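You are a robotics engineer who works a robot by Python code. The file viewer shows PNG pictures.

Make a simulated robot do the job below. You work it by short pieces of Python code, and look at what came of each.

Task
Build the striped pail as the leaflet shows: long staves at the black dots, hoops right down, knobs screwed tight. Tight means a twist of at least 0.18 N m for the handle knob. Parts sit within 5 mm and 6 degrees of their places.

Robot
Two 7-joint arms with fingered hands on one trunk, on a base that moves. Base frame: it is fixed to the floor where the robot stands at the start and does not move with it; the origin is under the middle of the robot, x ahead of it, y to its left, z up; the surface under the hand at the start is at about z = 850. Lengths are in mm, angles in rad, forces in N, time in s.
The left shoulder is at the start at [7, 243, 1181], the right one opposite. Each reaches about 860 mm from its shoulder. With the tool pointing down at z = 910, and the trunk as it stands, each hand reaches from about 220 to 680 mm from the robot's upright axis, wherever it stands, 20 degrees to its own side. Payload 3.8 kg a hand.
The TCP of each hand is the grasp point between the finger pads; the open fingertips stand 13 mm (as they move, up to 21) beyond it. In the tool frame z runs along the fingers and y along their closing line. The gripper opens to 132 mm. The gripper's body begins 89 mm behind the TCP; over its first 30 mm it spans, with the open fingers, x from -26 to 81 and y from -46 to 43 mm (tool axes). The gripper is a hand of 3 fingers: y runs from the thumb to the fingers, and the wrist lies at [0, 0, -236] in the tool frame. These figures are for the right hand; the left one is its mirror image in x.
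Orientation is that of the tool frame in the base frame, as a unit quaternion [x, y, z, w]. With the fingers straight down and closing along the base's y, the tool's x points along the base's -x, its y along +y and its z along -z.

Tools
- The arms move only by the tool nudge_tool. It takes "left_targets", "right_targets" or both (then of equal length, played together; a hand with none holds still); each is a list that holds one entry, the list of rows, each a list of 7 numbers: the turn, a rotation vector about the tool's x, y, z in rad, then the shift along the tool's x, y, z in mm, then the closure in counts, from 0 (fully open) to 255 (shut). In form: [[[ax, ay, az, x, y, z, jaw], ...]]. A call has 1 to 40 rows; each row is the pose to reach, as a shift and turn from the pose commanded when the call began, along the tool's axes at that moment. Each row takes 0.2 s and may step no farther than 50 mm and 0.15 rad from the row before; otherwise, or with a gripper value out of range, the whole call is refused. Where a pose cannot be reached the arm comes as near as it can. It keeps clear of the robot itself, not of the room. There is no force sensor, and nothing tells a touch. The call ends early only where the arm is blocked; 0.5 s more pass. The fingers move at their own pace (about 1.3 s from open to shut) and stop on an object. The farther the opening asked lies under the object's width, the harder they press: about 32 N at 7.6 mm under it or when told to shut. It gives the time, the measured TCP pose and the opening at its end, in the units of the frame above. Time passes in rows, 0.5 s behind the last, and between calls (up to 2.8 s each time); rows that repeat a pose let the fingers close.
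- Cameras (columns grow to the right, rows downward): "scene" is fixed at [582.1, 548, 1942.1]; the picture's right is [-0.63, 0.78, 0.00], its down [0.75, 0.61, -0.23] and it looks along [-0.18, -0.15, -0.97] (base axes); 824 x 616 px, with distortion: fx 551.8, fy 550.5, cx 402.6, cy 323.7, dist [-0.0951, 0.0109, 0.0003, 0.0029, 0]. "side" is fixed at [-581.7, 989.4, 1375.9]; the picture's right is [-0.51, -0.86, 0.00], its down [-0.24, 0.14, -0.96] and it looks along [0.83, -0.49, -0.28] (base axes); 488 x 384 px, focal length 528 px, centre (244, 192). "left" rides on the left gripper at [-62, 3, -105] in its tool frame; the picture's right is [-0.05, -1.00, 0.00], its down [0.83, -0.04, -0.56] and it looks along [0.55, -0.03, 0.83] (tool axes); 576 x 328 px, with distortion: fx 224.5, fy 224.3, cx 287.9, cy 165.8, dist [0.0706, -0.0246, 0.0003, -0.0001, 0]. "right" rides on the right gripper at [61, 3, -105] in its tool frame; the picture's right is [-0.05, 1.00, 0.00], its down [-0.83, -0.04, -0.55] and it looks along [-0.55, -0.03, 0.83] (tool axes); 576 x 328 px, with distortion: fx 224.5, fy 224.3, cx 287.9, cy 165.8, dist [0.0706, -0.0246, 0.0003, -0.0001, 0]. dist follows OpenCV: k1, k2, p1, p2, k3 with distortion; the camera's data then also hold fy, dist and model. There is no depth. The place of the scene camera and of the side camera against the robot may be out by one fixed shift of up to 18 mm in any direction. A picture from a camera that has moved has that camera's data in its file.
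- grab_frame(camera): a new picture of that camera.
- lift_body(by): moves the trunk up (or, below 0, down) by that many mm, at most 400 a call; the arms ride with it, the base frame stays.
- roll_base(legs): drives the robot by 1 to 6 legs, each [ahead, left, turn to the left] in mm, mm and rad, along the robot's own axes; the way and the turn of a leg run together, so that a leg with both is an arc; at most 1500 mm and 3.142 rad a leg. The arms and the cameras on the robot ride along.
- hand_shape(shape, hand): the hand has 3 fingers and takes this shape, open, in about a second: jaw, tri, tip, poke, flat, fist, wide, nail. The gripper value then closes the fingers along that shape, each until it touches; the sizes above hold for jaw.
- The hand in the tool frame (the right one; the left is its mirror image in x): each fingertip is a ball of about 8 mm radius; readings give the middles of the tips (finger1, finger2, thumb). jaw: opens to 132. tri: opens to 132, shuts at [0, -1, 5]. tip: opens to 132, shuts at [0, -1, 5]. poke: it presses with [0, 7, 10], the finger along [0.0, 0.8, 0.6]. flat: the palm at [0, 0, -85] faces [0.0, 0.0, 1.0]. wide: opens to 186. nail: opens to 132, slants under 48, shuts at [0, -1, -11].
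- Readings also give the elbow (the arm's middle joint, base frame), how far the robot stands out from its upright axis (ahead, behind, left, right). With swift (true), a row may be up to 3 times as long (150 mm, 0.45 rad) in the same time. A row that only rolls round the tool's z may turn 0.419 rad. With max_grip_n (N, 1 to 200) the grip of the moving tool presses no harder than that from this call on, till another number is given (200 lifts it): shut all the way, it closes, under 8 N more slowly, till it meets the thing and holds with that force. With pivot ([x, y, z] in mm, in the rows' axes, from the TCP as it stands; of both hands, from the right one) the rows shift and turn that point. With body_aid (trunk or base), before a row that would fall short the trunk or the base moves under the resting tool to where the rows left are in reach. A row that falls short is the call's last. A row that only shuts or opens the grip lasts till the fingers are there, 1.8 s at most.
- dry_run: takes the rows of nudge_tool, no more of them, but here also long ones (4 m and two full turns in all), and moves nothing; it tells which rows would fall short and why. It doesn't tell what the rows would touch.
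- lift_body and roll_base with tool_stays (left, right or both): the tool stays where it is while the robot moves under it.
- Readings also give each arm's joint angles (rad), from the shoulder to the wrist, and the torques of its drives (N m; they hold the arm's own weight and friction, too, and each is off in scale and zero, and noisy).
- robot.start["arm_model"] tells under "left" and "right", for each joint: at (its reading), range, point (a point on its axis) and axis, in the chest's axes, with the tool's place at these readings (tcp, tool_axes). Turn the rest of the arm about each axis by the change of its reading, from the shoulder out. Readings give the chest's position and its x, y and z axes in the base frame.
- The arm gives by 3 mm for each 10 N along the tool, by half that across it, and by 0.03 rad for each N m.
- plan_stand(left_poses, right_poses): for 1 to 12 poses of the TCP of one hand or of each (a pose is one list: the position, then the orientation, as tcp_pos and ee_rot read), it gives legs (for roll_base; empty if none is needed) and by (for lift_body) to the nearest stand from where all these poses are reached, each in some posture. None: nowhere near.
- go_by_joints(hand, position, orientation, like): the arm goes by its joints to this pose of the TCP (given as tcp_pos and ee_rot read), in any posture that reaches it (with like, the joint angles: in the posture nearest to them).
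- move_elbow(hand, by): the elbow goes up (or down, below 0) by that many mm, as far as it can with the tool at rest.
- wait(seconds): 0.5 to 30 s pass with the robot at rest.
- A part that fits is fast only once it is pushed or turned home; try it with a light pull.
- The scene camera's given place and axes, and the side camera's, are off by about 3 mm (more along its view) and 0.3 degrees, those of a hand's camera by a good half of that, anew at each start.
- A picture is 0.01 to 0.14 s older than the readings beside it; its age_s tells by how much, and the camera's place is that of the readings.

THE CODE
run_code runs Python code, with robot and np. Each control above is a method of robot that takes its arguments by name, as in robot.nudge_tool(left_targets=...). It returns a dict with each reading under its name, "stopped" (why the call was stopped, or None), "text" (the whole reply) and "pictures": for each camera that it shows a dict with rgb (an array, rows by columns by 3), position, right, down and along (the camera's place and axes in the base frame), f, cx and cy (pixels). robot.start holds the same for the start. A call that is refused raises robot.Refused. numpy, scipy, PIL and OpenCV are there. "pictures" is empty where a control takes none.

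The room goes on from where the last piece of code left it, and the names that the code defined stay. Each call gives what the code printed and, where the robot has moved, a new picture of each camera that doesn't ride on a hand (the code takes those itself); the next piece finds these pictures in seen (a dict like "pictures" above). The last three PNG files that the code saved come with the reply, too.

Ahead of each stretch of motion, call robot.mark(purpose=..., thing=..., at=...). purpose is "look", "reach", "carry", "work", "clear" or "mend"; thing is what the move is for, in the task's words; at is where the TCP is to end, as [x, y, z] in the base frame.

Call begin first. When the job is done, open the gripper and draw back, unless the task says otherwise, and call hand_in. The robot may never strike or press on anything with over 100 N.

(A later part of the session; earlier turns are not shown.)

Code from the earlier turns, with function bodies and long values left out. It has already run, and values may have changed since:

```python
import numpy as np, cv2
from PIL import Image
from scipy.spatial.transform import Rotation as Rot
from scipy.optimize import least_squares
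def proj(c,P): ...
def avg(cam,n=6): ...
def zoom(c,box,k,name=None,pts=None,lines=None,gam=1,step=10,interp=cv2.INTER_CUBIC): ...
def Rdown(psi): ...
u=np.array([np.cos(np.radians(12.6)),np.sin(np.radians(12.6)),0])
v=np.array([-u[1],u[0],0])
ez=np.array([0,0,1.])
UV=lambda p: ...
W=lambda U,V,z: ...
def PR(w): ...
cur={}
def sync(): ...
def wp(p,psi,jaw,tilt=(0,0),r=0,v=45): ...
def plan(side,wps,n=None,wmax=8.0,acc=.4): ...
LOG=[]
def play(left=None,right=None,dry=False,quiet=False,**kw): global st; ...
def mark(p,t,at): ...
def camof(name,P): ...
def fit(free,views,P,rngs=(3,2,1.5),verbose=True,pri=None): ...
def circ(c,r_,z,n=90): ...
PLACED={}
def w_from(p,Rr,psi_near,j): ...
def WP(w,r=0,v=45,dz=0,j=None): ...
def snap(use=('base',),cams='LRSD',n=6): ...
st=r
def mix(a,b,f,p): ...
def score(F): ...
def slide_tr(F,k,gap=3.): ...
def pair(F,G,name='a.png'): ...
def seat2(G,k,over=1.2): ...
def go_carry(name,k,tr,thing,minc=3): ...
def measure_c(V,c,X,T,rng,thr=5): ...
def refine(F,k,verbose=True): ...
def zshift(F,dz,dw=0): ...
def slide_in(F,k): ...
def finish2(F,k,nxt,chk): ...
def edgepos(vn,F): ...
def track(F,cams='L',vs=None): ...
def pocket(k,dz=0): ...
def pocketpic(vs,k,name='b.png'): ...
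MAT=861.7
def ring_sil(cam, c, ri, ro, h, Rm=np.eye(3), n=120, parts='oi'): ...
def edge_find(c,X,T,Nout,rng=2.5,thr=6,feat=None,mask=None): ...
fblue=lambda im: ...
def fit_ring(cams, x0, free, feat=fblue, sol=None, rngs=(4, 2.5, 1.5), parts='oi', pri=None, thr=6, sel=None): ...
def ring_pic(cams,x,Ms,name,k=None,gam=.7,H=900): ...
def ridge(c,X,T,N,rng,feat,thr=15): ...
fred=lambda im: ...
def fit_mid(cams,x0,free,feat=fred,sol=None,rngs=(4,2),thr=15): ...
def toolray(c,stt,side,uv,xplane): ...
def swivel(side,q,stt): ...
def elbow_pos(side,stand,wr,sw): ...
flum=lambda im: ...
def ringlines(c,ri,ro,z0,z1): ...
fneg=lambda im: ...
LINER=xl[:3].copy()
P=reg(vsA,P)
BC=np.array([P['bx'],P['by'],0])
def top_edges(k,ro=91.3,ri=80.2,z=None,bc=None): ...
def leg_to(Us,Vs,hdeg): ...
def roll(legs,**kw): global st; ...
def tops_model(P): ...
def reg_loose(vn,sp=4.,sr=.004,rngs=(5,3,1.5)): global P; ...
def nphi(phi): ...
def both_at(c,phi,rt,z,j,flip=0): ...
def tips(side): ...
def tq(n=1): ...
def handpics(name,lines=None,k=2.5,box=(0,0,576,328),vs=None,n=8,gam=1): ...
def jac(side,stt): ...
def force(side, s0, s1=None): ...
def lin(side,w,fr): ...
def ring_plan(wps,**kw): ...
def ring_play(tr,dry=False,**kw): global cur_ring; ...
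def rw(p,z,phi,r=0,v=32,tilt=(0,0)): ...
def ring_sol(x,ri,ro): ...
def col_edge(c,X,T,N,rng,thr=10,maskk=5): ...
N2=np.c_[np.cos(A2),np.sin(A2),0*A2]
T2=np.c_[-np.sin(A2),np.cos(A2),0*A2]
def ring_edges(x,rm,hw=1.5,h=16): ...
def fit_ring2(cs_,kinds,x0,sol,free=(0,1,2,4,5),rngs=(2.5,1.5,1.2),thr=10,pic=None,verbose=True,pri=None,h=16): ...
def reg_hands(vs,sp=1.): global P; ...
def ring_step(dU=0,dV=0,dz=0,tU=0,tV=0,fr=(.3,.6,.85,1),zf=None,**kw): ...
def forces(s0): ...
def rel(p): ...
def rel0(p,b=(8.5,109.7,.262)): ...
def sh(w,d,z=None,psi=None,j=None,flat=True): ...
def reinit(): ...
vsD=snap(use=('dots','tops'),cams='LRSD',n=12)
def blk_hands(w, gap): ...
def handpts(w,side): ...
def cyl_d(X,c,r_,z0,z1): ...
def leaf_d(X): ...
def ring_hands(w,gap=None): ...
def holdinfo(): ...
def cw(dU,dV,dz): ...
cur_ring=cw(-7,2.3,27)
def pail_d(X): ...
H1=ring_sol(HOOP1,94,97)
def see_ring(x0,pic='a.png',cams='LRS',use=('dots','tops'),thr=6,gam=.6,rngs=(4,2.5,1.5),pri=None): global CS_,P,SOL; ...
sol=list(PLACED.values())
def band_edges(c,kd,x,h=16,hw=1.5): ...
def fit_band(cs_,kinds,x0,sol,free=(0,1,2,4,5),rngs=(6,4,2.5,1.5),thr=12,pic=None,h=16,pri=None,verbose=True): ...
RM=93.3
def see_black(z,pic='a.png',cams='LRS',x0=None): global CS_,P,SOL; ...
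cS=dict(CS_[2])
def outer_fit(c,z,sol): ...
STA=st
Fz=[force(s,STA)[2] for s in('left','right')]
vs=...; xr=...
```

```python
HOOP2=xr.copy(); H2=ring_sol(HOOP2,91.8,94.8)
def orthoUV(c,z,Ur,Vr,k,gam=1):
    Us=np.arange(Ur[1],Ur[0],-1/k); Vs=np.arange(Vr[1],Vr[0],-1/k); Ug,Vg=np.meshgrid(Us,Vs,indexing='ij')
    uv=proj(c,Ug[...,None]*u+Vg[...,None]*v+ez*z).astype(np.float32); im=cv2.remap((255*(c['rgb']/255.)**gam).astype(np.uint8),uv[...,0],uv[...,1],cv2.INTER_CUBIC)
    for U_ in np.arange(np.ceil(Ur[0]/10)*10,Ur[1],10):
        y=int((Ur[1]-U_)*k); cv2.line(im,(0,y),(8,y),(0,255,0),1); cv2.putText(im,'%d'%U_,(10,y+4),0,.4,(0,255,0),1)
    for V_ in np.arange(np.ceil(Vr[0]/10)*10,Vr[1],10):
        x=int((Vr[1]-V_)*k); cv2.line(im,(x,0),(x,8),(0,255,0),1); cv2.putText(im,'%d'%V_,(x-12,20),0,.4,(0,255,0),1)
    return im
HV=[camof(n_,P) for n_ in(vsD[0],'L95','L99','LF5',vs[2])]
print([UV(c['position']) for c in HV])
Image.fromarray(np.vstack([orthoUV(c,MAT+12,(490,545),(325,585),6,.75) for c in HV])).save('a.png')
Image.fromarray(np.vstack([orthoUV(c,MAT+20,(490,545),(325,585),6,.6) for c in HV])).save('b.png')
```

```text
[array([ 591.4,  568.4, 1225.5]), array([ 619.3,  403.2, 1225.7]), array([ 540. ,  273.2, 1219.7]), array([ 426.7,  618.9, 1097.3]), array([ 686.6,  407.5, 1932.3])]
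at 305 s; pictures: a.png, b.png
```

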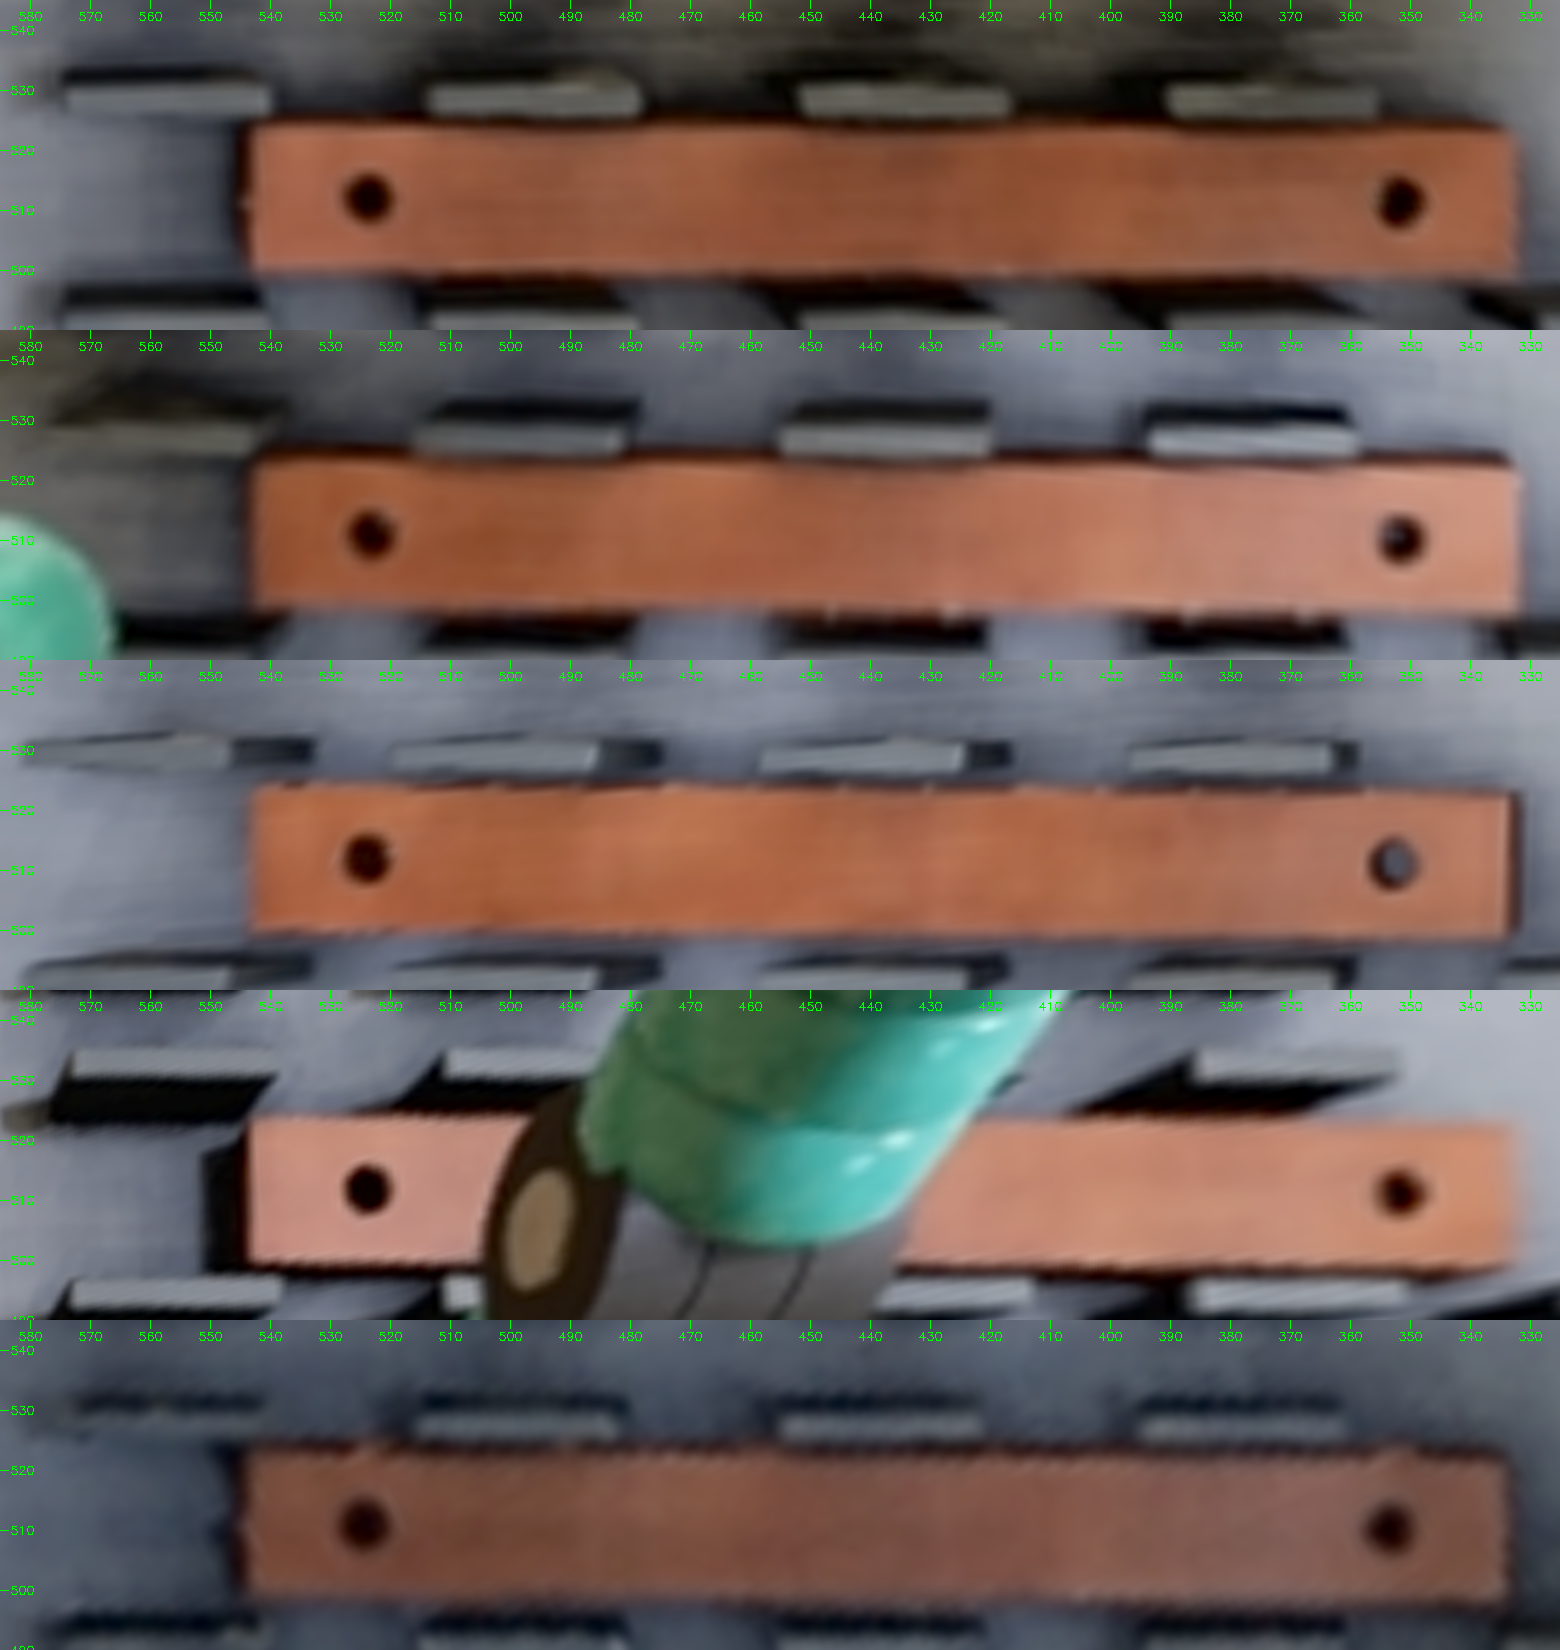

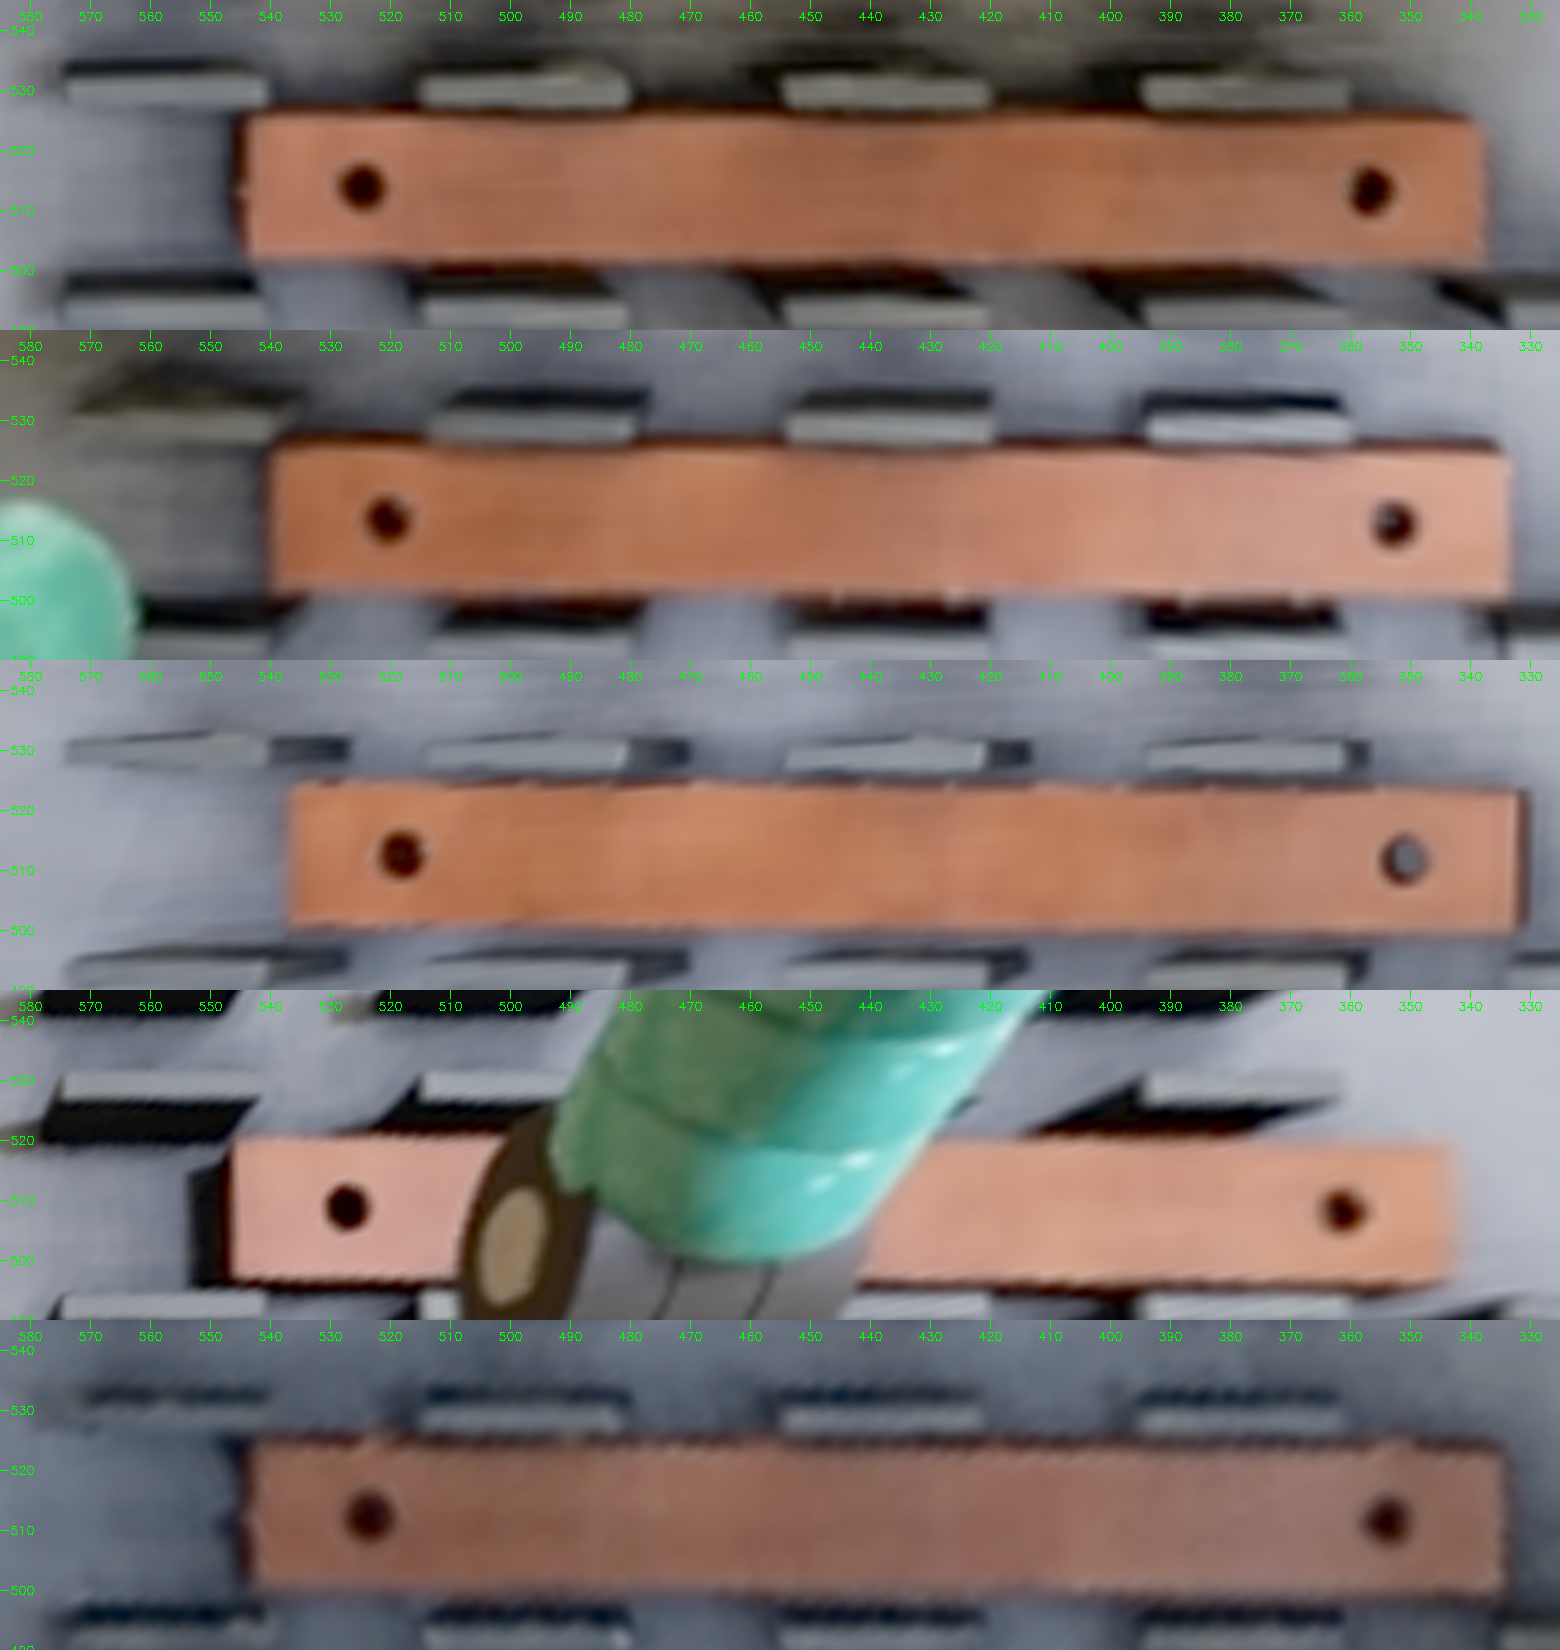

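```python
HB=dict(c=W(511.4,437.9,MAT+12),h1=W(511.2,352.1,MAT+12),h2=W(511.6,523.7,MAT+12))
def tilted(p_tip,psi,tilt,dirdeg,j,tip=(0,0,4.5)):
    # tool leans so that the tips point towards table direction dirdeg
    Rh=Rot.from_rotvec(-np.radians(tilt)*np.cross(ez,nphi(dirdeg)))*Rdown(psi); return w_from(p_tip-Rh.apply(tip),Rh,psi,j)
LD=20.; gR=tilted(np.r_[LINER[:2],LINER[2]-LD],39.6,14,27,105); print(UV(gR[:3]),gR[3:],UV(gR[:3]+PR(gR).apply([0,0,-236])))
a=cur['left'].copy(); b=cur['right'].copy(); l0,r0=ring_hands(cur_ring+[0,0,3,0,0,0,0],8.)
wl=[WP(l0,v=9,r=3),WP(sh(l0,v*25,1030),v=30,r=20),wp(W(450,600,1100),12.6,0,v=45)]
wr=[WP(r0,v=9,r=3),WP(sh(r0,-v*8,1050,j=30),v=30,r=20),WP(mix(r0,gR,.3,W(510,-20,1125)),r=40),WP(mix(r0,gR,.75,W(625,230,1125)),r=60),WP(mix(r0,gR,1,np.r_[gR[:2],1030]),r=28),WP(gR,v=24)]
trl=plan('left',wl); trr=plan('right',wr); print(len(trl),len(trr),play(left=trl,right=trr,dry=True))
def liner_wall_d(X,c=None):
    c=LINER if c is None else c; dr_=np.abs(np.linalg.norm(X[:,:2]-c[:2],axis=1)-75.8)-1.4; dz=np.maximum(X[:,2]-c[2],0); return np.hypot(np.maximum(dr_,0),dz)
o=[]
for i,w in enumerate(trr):
    X,R_=handpts(w,'right'); Y,R2=handpts(trl[min(i,len(trl)-1)],'left')
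    o.append([(liner_wall_d(X)-R_).min(),(leaf_d(X)-R_).min(),(pail_d(X)-R_).min(),(np.linalg.norm(X[:,None]-Y[None],axis=2)-R_[:,None]-R2[None]).min(),(pail_d(Y)-R2).min()])
print(np.array(o).round().T)
```

```text
[719.2 435.7 958.7] [ 39.6     8.924 -10.787 105.   ] [ 668.3  409.8 1187.7]
13 23 every row is in reach
left fingertips at the last pose, as now bent (base frame): [[303.0, 758.0, 1097.0], [280.0, 753.0, 1097.0], [323.0, 612.0, 1097.0]]
right fingertips at the last pose, as now bent (base frame): [[553.0, 632.0, 952.0], [571.0, 647.0, 960.0], [656.0, 525.0, 958.0]]
[[402. 407. 414. 424. 432. 416. 394. 365. 327. 290. 254. 221. 190. 158. 126.  99.  76.  61.  45.  24.  18.  11.  10.]
 [201. 202. 202. 210. 220. 228. 229. 218. 199. 180. 161. 142. 123. 111. 114. 131. 155. 184. 213. 219. 219. 219. 219.]
 [ -8.  -3.   6.  15.  33.  54.  74.  55.  42.  57.  34.  43.  79. 114. 149. 178. 198. 219. 240. 237. 231. 229. 228.]
 [171. 181. 198. 222. 253. 274. 288. 296. 302. 309. 315. 308. 288. 262. 240. 222. 210. 206. 198. 194. 192. 193. 193.]
 [ -9.  -4.   4.  19.  47.  90. 133. 177. 220. 264. 305. 330. 339. 339. 339. 339. 339. 339. 339. 339. 339. 339. 339.]]
at 305 s; pictures: scene, side
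```

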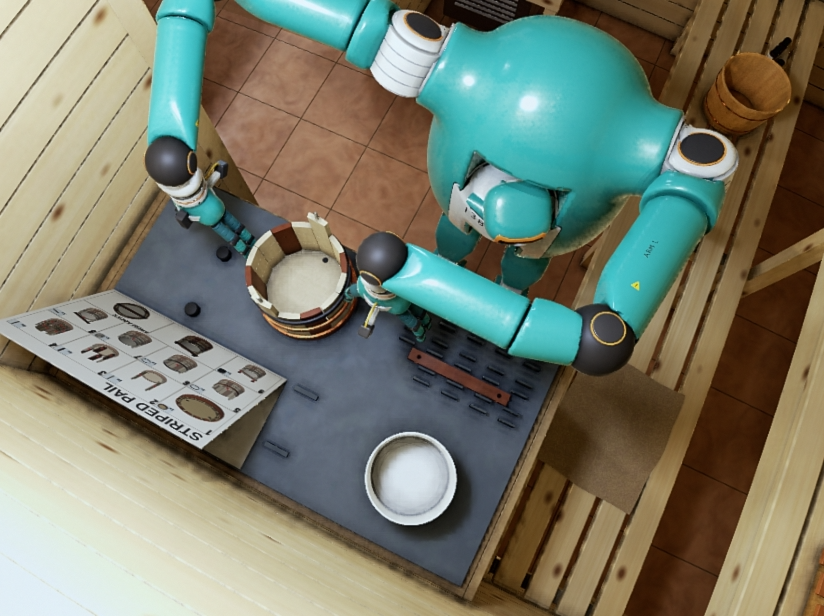

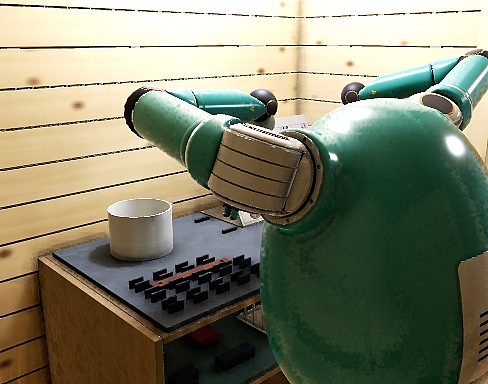

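```python
mark('clear','black hoop',trl[-1]); 
mark('reach','liner',gR); play(left=trl,right=trr)
vs=snap(use=('dots','tops'),cams='RS',n=10); SOL=list(PLACED.values())+H1+H2
Q=fit(['bx','by','NOVIEW'],[vs[1]],P,rngs=(2,1.2),verbose=False); print('pail by scene',UV(np.r_[[Q[k]-P[k] for k in('bx','by')],0])[:2])
print(st['right_fingertips'],UV(tips('right')-LINER))
zoom(camof(vs[0],P),(0,0,576,328),3,'a.png',step=50,lines=[circ(LINER,77,LINER[2]),circ(LINER,74.5,MAT+2.5)])
```

```text
23 rows
t 310.7 stopped None base [30.5, 393.8, 0.24] chest [13.2, 393.0, 1183.6]
left UV [ 448.9  600.6 1101.9] err [-1.2  0.4  1.9] rot [ 0.11  0.01 -0.08] open 130.2 elbow [ 325.6  867.6 1285.1] q [1.655, 1.344, -1.037, 2.171, -1.182, 1.712, -0.346]
right UV [719.3 436.1 962.2] err [-0.   0.4  3.5] rot [-0.03 -0.43  0.19] open 77.4 elbow [ 459.1  204.1 1257.8] q [1.906, 0.316, -1.81, 0.888, -1.166, 1.079, 2.004]
pail by scene [-0.7  0.2]
[[11.9, 47.5, 4.7], [-12.1, 47.2, 4.7], [-0.3, -48.6, 4.8]] [[-31.8 -11.   22.6]
 [ 37.4  47.8 -42.6]
 [ 31.4 -36.7 -16.5]]
at 311 s; pictures: scene, side, a.png
```

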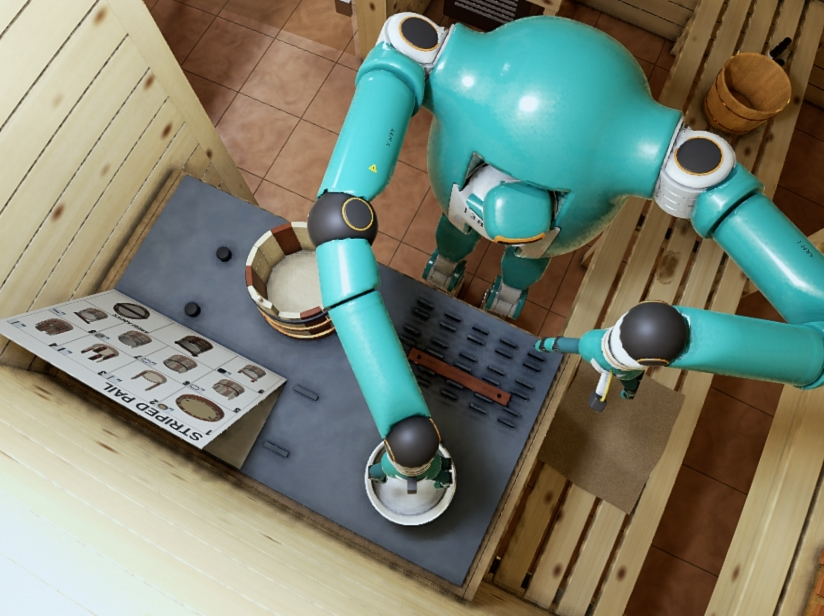

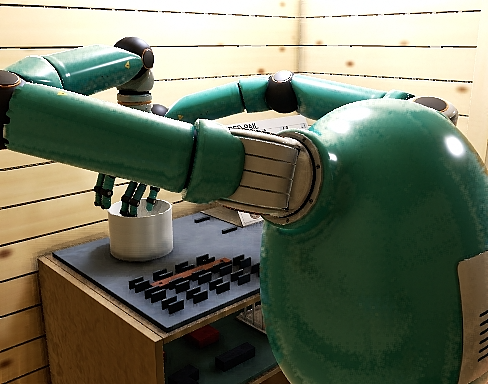

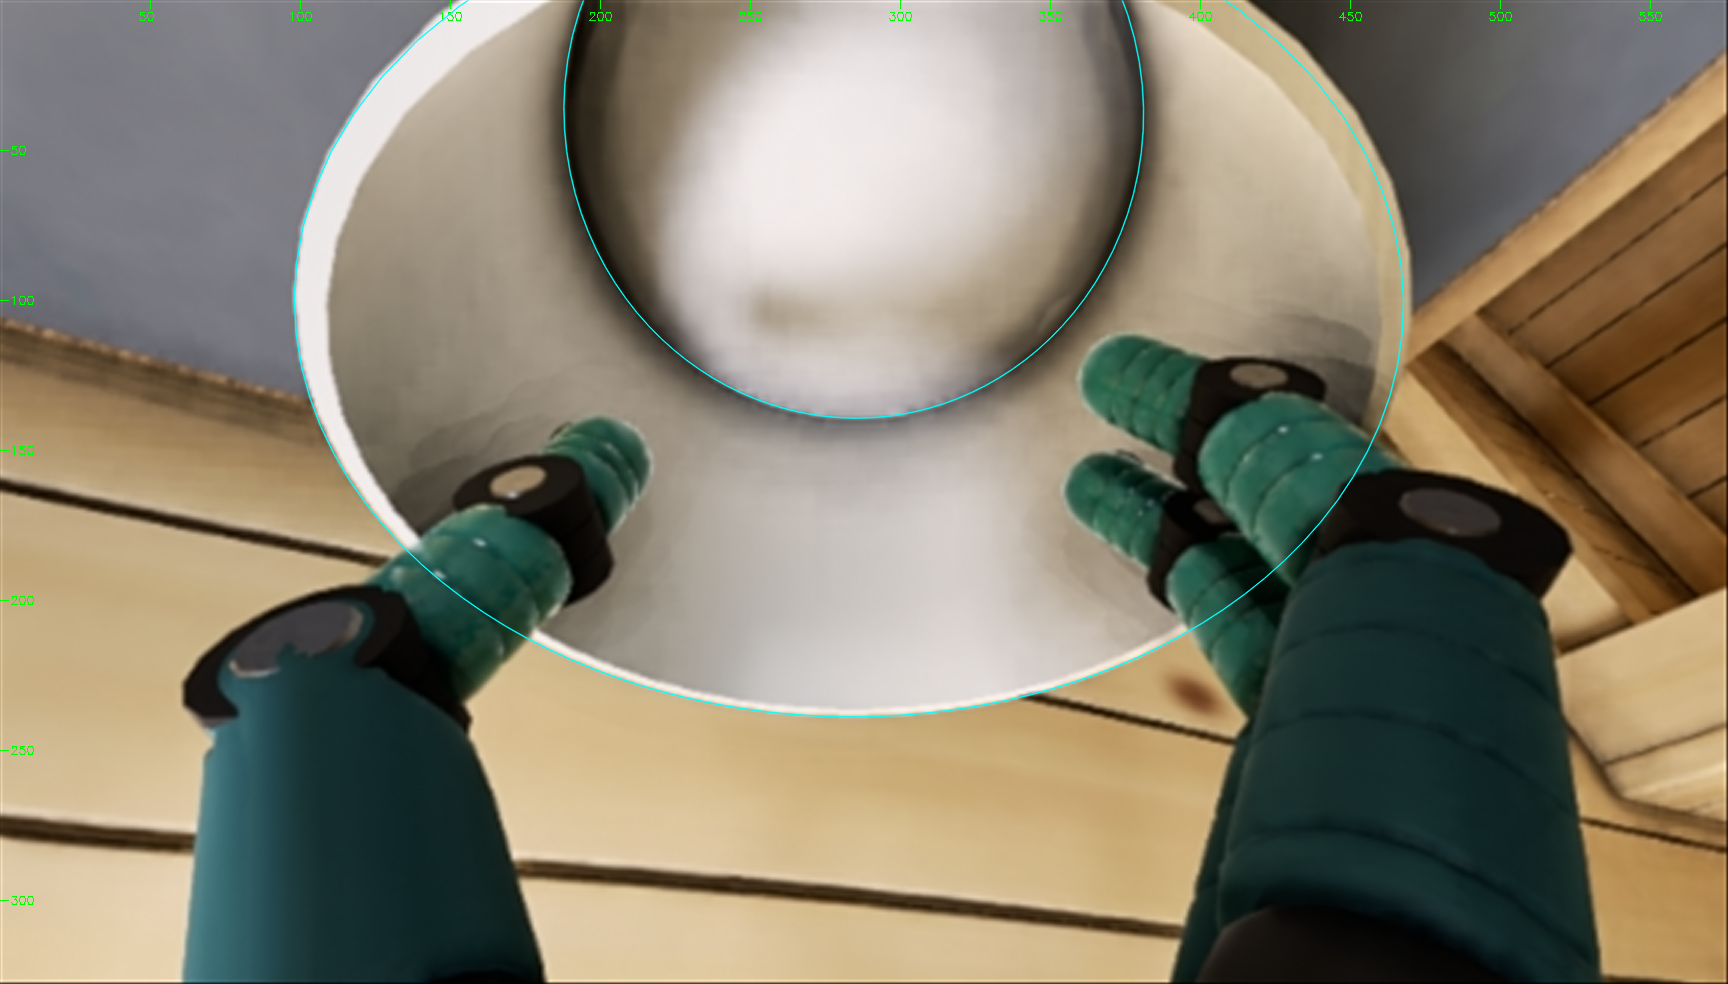

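```python
cur['right'][2]+=3.0; cur['left'][2]+=1.2; sync()
def liner_edges(x,ri,ro):
    Rm=Rot.from_rotvec([np.radians(x[3]),np.radians(x[4]),0]).as_matrix(); N=N2@Rm.T; T=T2@Rm.T
    return [(x[:3]+N*ro,T,N),(x[:3]+N*ri,T,-N)]
def fit_liner(c,x0,free=(0,1,2,3,4),rngs=(5,3,1.5),pic=None):
    x=np.array(x0,float); free=list(free); c=dict(c)
    for rng in rngs:
        M=[]
        for X,T,N in liner_edges(x,x[5],x[6]):
            ok,q,nv=edge_find(c,X,T,N,rng,7,lambda im:-im.mean(2)); M.append((ok,q[ok],nv[ok]))
        def res(y):
            z=x.copy(); z[free]=y; return np.concatenate([((proj(c,E[0][ok])-q)*nv).sum(1)+.25 for E,(ok,q,nv) in zip(liner_edges(z,z[5],z[6]),M)])
        def f(y): d=res(y)/.4; return np.sign(d)*np.sqrt(np.log1p(d*d))
        x[free]=least_squares(f,x[free]).x
    d=res(x[free]); print('liner',UV(x[:3]),'tilt U,V',np.round([np.r_[x[3:5],0]@u,np.r_[x[3:5],0]@v],2),x[5:].round(2),len(d),np.median(np.abs(d)).round(2))
    if pic: zoom(c,(60,0,520,260),3.5,pic,step=50,pts=np.concatenate([E[0][m[0]] for E,m in zip(liner_edges(x,x[5],x[6]),M)]))
    return x
cR_=camof(vs[0],P)
xl0=fit_liner(cR_,[*LINER,0,0,73.5,77],free=(0,1,2,5)); xl1=fit_liner(cR_,xl0,free=(0,1,2,3,4,5),pic='a.png')
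```

```text
liner [719.4 436.4 974.2] tilt U,V [0. 0.] [74. 77.] 218 0.15
liner [719.5 436.5 974.3] tilt U,V [-0.09  0.08] [74.02 77.  ] 217 0.06
at 311 s; pictures: a.png
```

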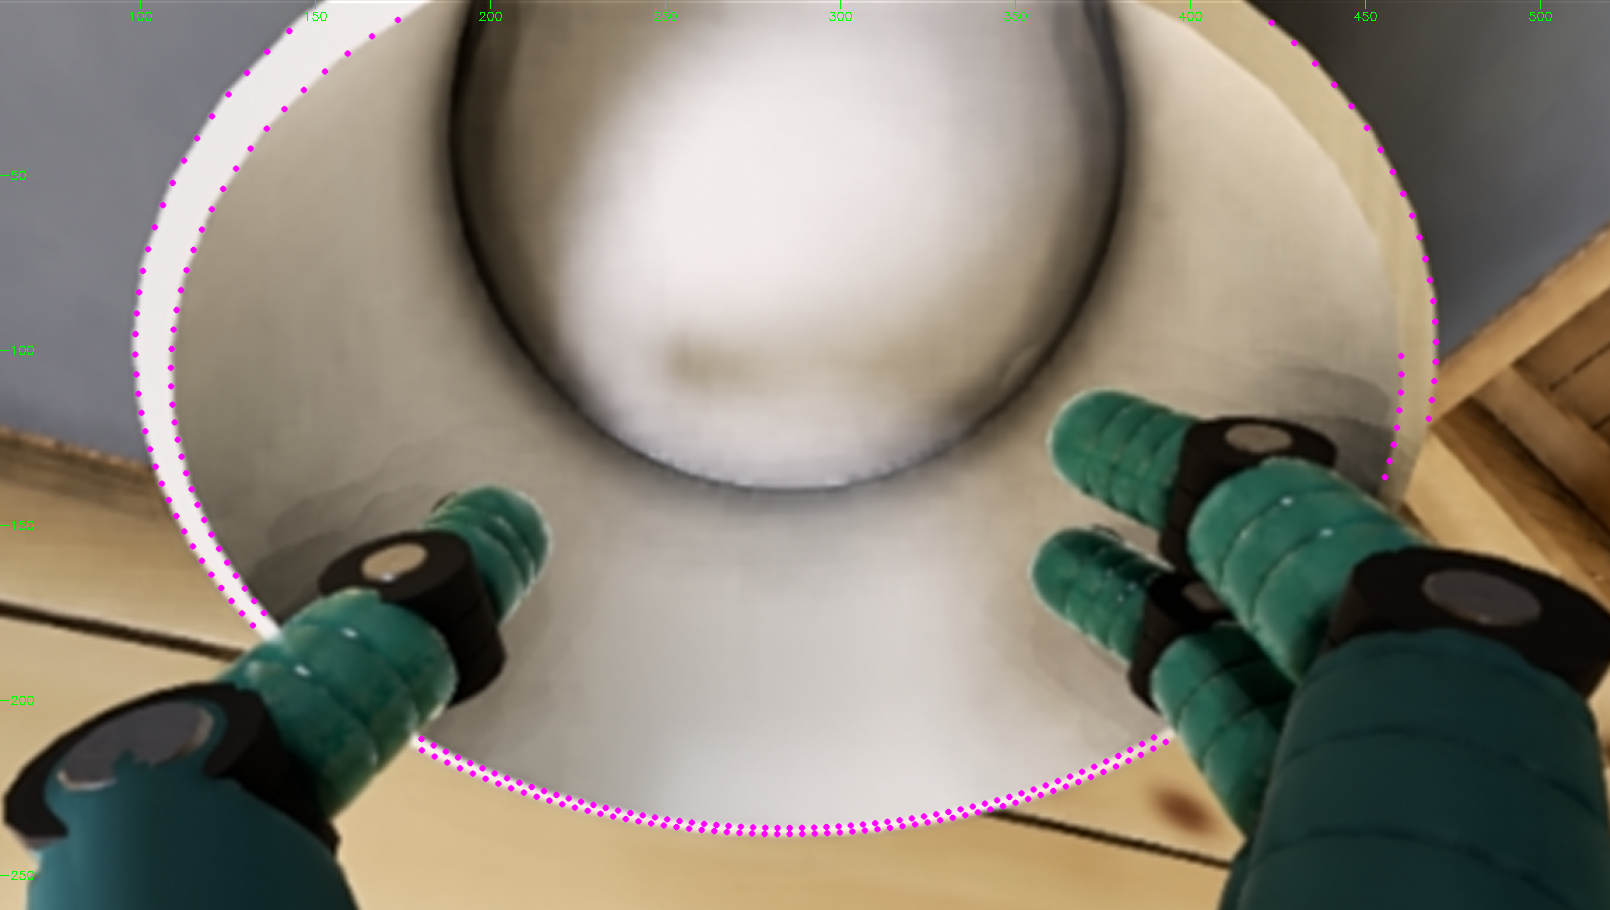

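```python
w=cur['right'].copy(); w[2]-=2; w[:2]+=(-.3*u+.3*v)[:2]
mark('carry','liner',np.r_[BC[:2],991]); STA=st
play(right=np.array([WP(w,j=j)['w'] for j in(60,32,14,14)]),max_grip_n=15); print(st['right_fingertips'])
play(right=np.array([WP(cur['right'],dz=d)['w'] for d in(3,9,15)])); print(st['right_fingertips'],force('right',STA))
vs=snap(use=(),cams='RSD',n=8); xl=fit_liner(camof(vs[0],P),xl1+[0,0,15,0,0,0,0],pic='a.png')
```

```text
4 rows
t 313.2 stopped None base [30.5, 393.8, 0.238] chest [13.1, 392.8, 1183.6]
right UV [719.1 434.3 960.8] err [ 0.5 -1.6  1.1] rot [-0.3  -0.64  0.04] open 119.6 elbow [ 459.6  205.  1253.6] q [1.906, 0.314, -1.815, 0.888, -1.171, 1.077, 2.009]
[[11.9, 67.5, 7.8], [-12.1, 66.1, 7.1], [-0.2, -62.9, 6.3]]
3 rows
t 315.1 stopped None base [30.5, 393.8, 0.24] chest [13.3, 393.0, 1183.6]
right UV [719.4 436.3 974.9] err [0.4 0.4 0.2] rot [ 0.09 -0.38  0.1 ] open 119.5 elbow [ 457.3  206.6 1260.8] q [1.925, 0.323, -1.799, 0.887, -1.159, 1.1, 2.0]
[[11.5, 69.7, 5.9], [-12.6, 69.4, 5.9], [-0.4, -61.5, 6.4]] [ 0.412  0.303 -0.019]
liner [721.  442.8 987.8] tilt U,V [1.42 1.64] [74.02 77.  ] 147 0.07
at 315 s; pictures: scene, side, a.png
```

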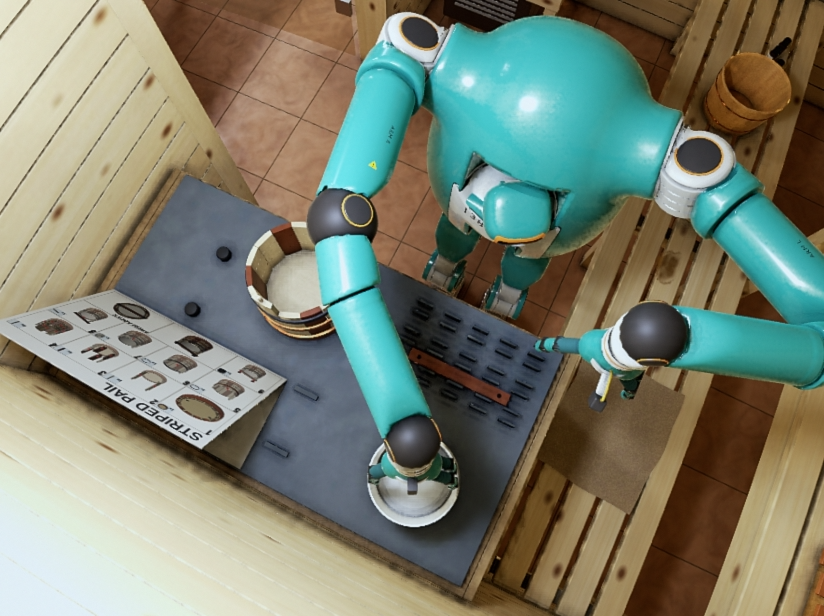

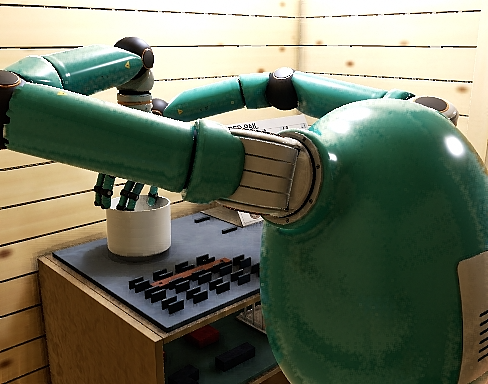

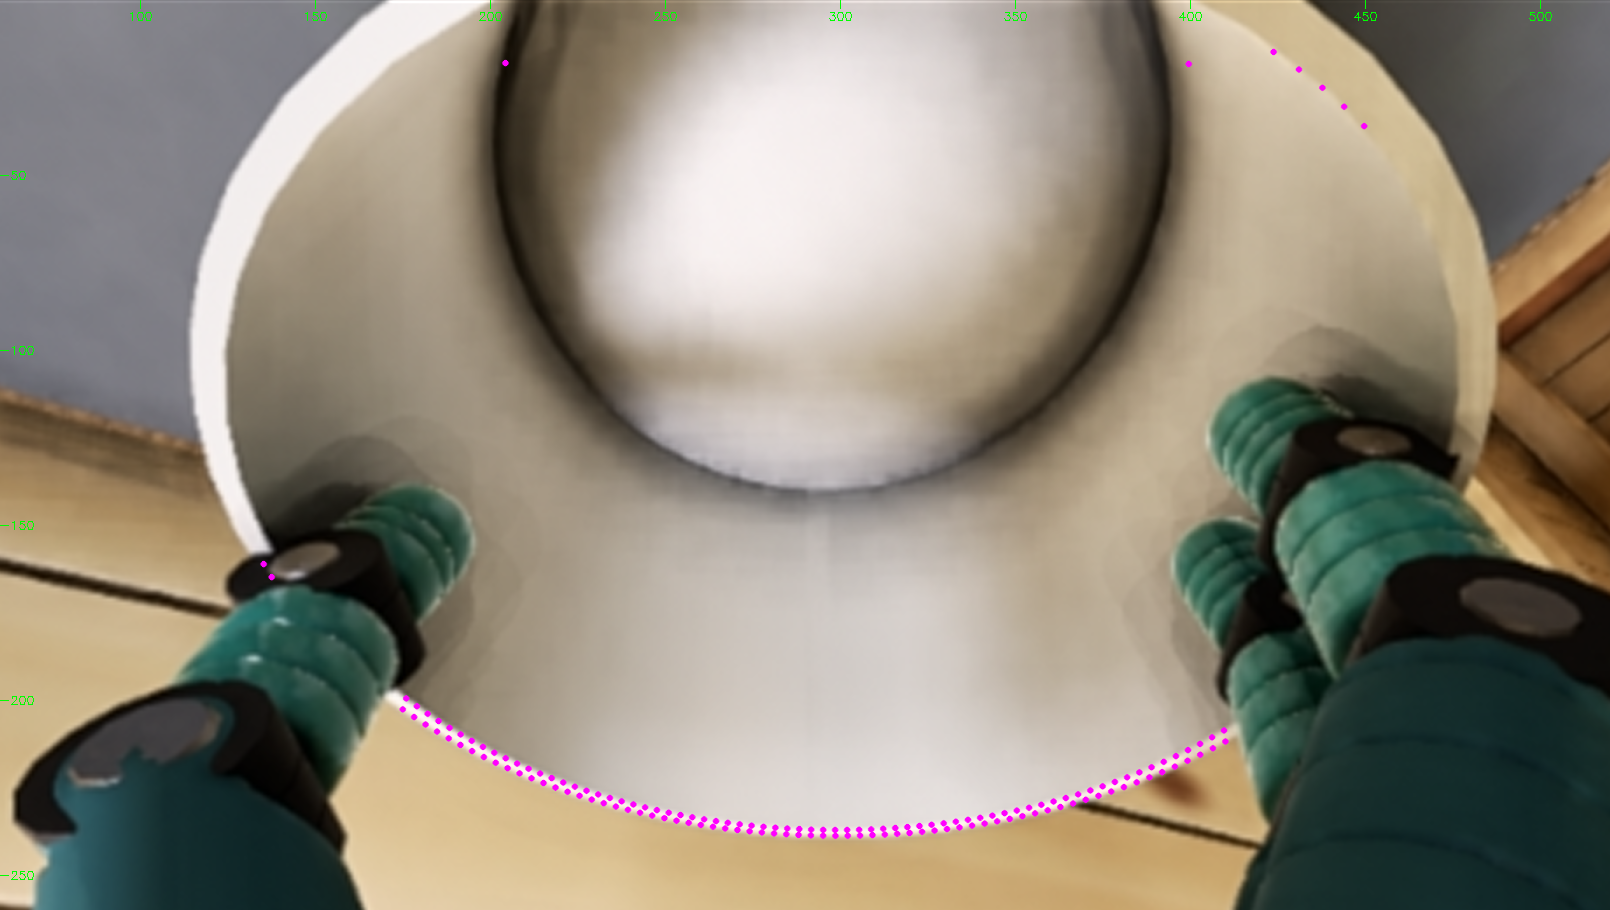

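```python
xl=fit_liner(camof(vs[0],P),xl1+np.r_[nphi(117)*5+ez*15,0,0,0,0],rngs=(7,5,3,1.5),pic='a.png')
def pose_of(x): return x[:3].copy(),Rot.from_rotvec([np.radians(x[3]),np.radians(x[4]),0])
def hand_for_obj(pobj,Robj,pgoal,yaw,w0=None):
    # commanded hand pose that brings the object (now at pobj,Robj) level to pgoal, turned by yaw about the vertical
    w0=cur['right'] if w0 is None else w0; Rd=Rot.from_euler('z',yaw,degrees=True)*Robj.inv()
    return w_from(pgoal+Rd.apply(w0[:3]-pobj),Rd*PR(w0),w0[3]+yaw,w0[6])
LH=112.6; pL,RL=pose_of(xl)
def lw(p,zb,yaw): return hand_for_obj(pL,RL,np.r_[p[:2],zb+LH],yaw)
wps=[WP(lw(pL-u*6,925,0),r=30,v=34),WP(lw(W(610,300,0),1103,10),r=60,v=42),WP(lw(BC,1103,20),r=14,v=40),WP(lw(BC,1068,20),v=20)]
trr=plan('right',wps); print(len(trr),play(right=trr,dry=True).split('\n')[0])
Tl=PR(cur['right']).inv().apply(np.r_[circ(pL,77,pL[2]-LH,40),circ(pL,77,pL[2],40),circ(pL,40,pL[2]-LH,20)]-cur['right'][:3]); o=[]
for w in trr:
    X=w[:3]+PR(w).apply(Tl); o.append([pail_d(X).min(),leaf_d(X).min(),X[:,2].min()])
print(np.array(o).round().T)
```

```text
liner [717.8 441.  988.3] tilt U,V [1.9  0.92] [74.02 77.  ] 226 0.05
18 every row is in reach
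[[ 243.  241.  230.  204.  177.  149.  126.  112.  102.   84.   59.   33.   20.   20.   17.    1.    1.    1.]
 [ 214.  212.  204.  184.  165.  149.  138.  132.  128.  126.  128.  136.  150.  168.  184.  180.  176.  175.]
 [ 881.  899.  928.  957.  986. 1014. 1043. 1070. 1090. 1099. 1100. 1100. 1100. 1100. 1098. 1080. 1069. 1065.]]
at 315 s; pictures: scene, side, a.png
```

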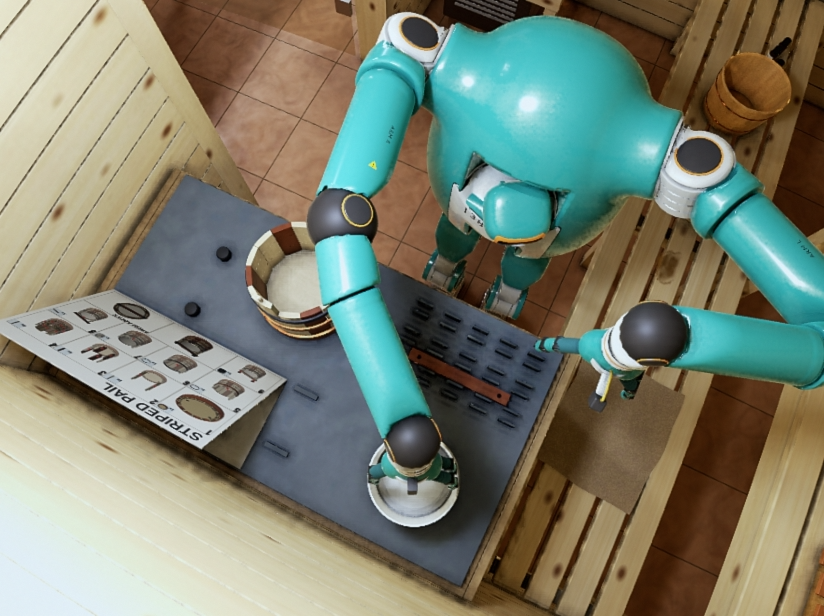

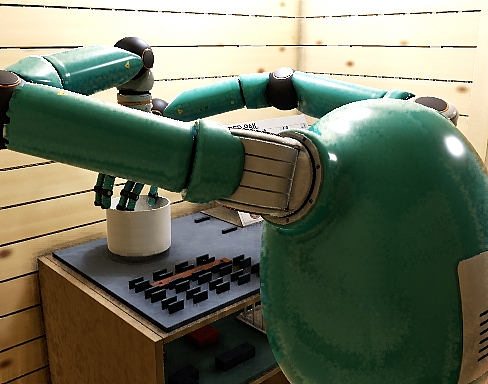

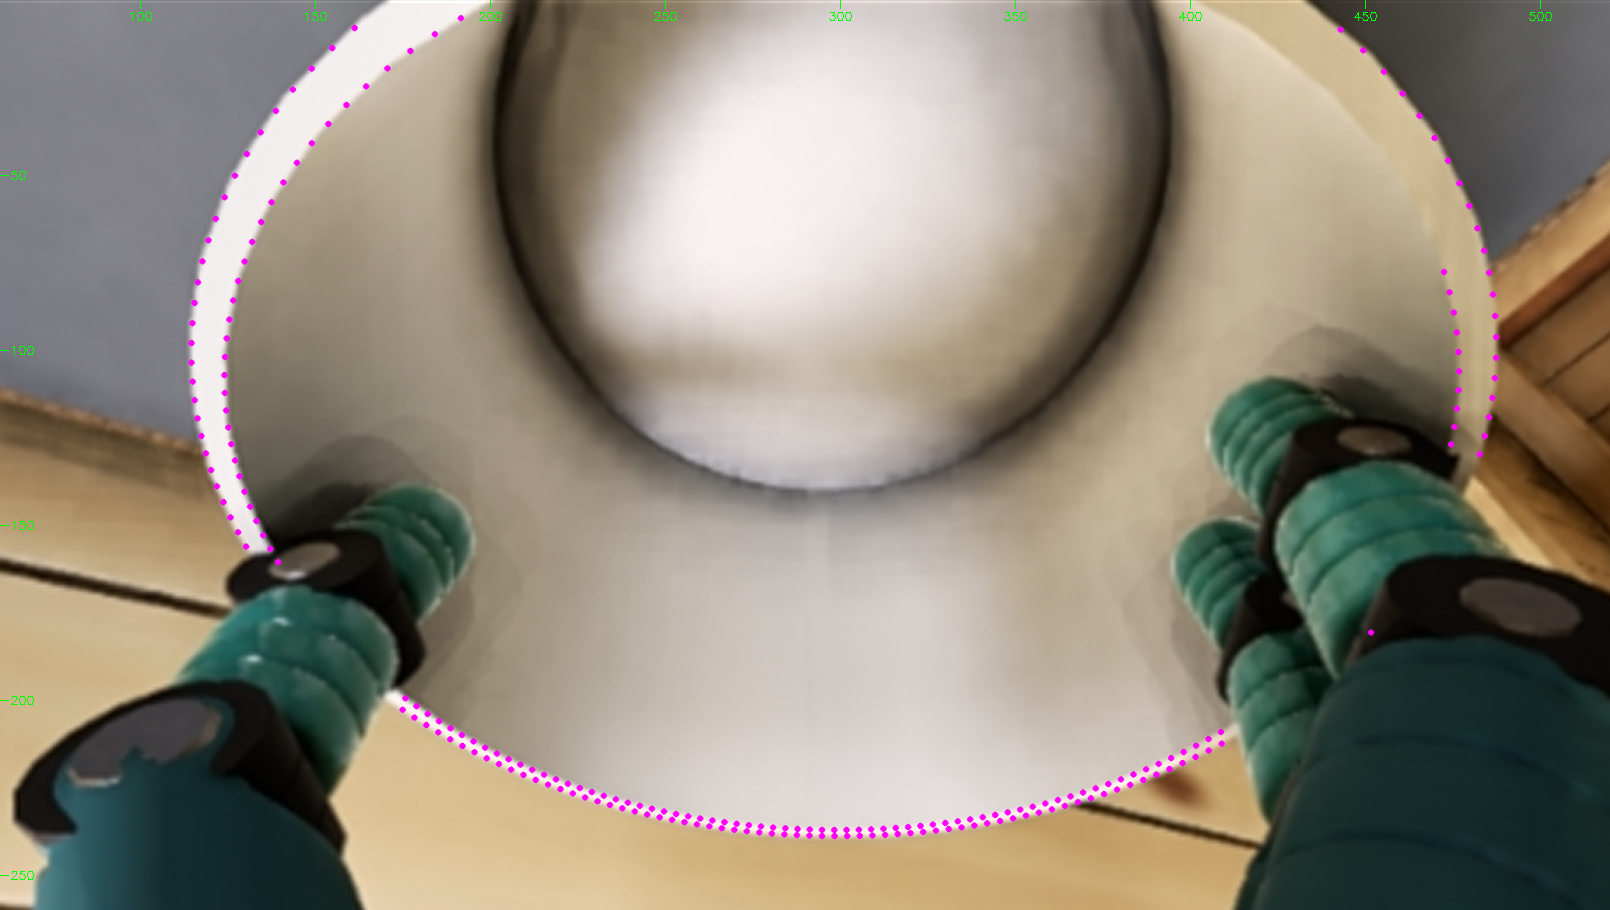

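```python
wps=[WP(lw(pL-u*6,925,0),r=30,v=34),WP(lw(W(610,300,0),1104,10),r=60,v=42),WP(lw(BC+v*25,1104,19),r=20,v=40),WP(lw(BC,1095,20),v=24)]
trr=plan('right',wps); play(right=trr); print(st['right_fingertips'])
vs=snap(use=(),cams='RS',n=10); cR_=camof(vs[0],P)
xl=fit_liner(cR_,[*BC[:2],1095+LH,0,0,74,77],rngs=(9,6,3,1.5),pic='a.png'); print('off',UV(xl[:3]-BC))
def liner_lines(x):
    p,Rr=pose_of(x); return [p+Rr.apply(circ((0,0),77,z)) for z in(0,-LH)]
zoom(camof(vs[1],P),(170,130,390,350),5,'b.png',step=20,lines=liner_lines(xl))
```

```text
17 rows
t 319.1 stopped None base [30.5, 393.8, 0.24] chest [8.6, 393.3, 1184.4]
right UV [ 489.3   91.9 1191.2] err [-1.  -0.2 -3. ] rot [-0.06 -0.24 -0.04] open 121.5 elbow [ 224.5 -133.5 1347.4] q [2.285, 1.705, -1.672, 2.026, -1.052, 1.522, 1.55]
[[12.2, 68.9, 5.9], [-12.6, 69.4, 5.9], [-0.1, -61.9, 6.7]]
liner [ 486.7   95.6 1203.3] tilt U,V [-0.27  0.02] [74. 77.] 227 0.14
off [  -0.5   -0.9 1203.3]
at 319 s; pictures: scene, side, a.png, b.png
```

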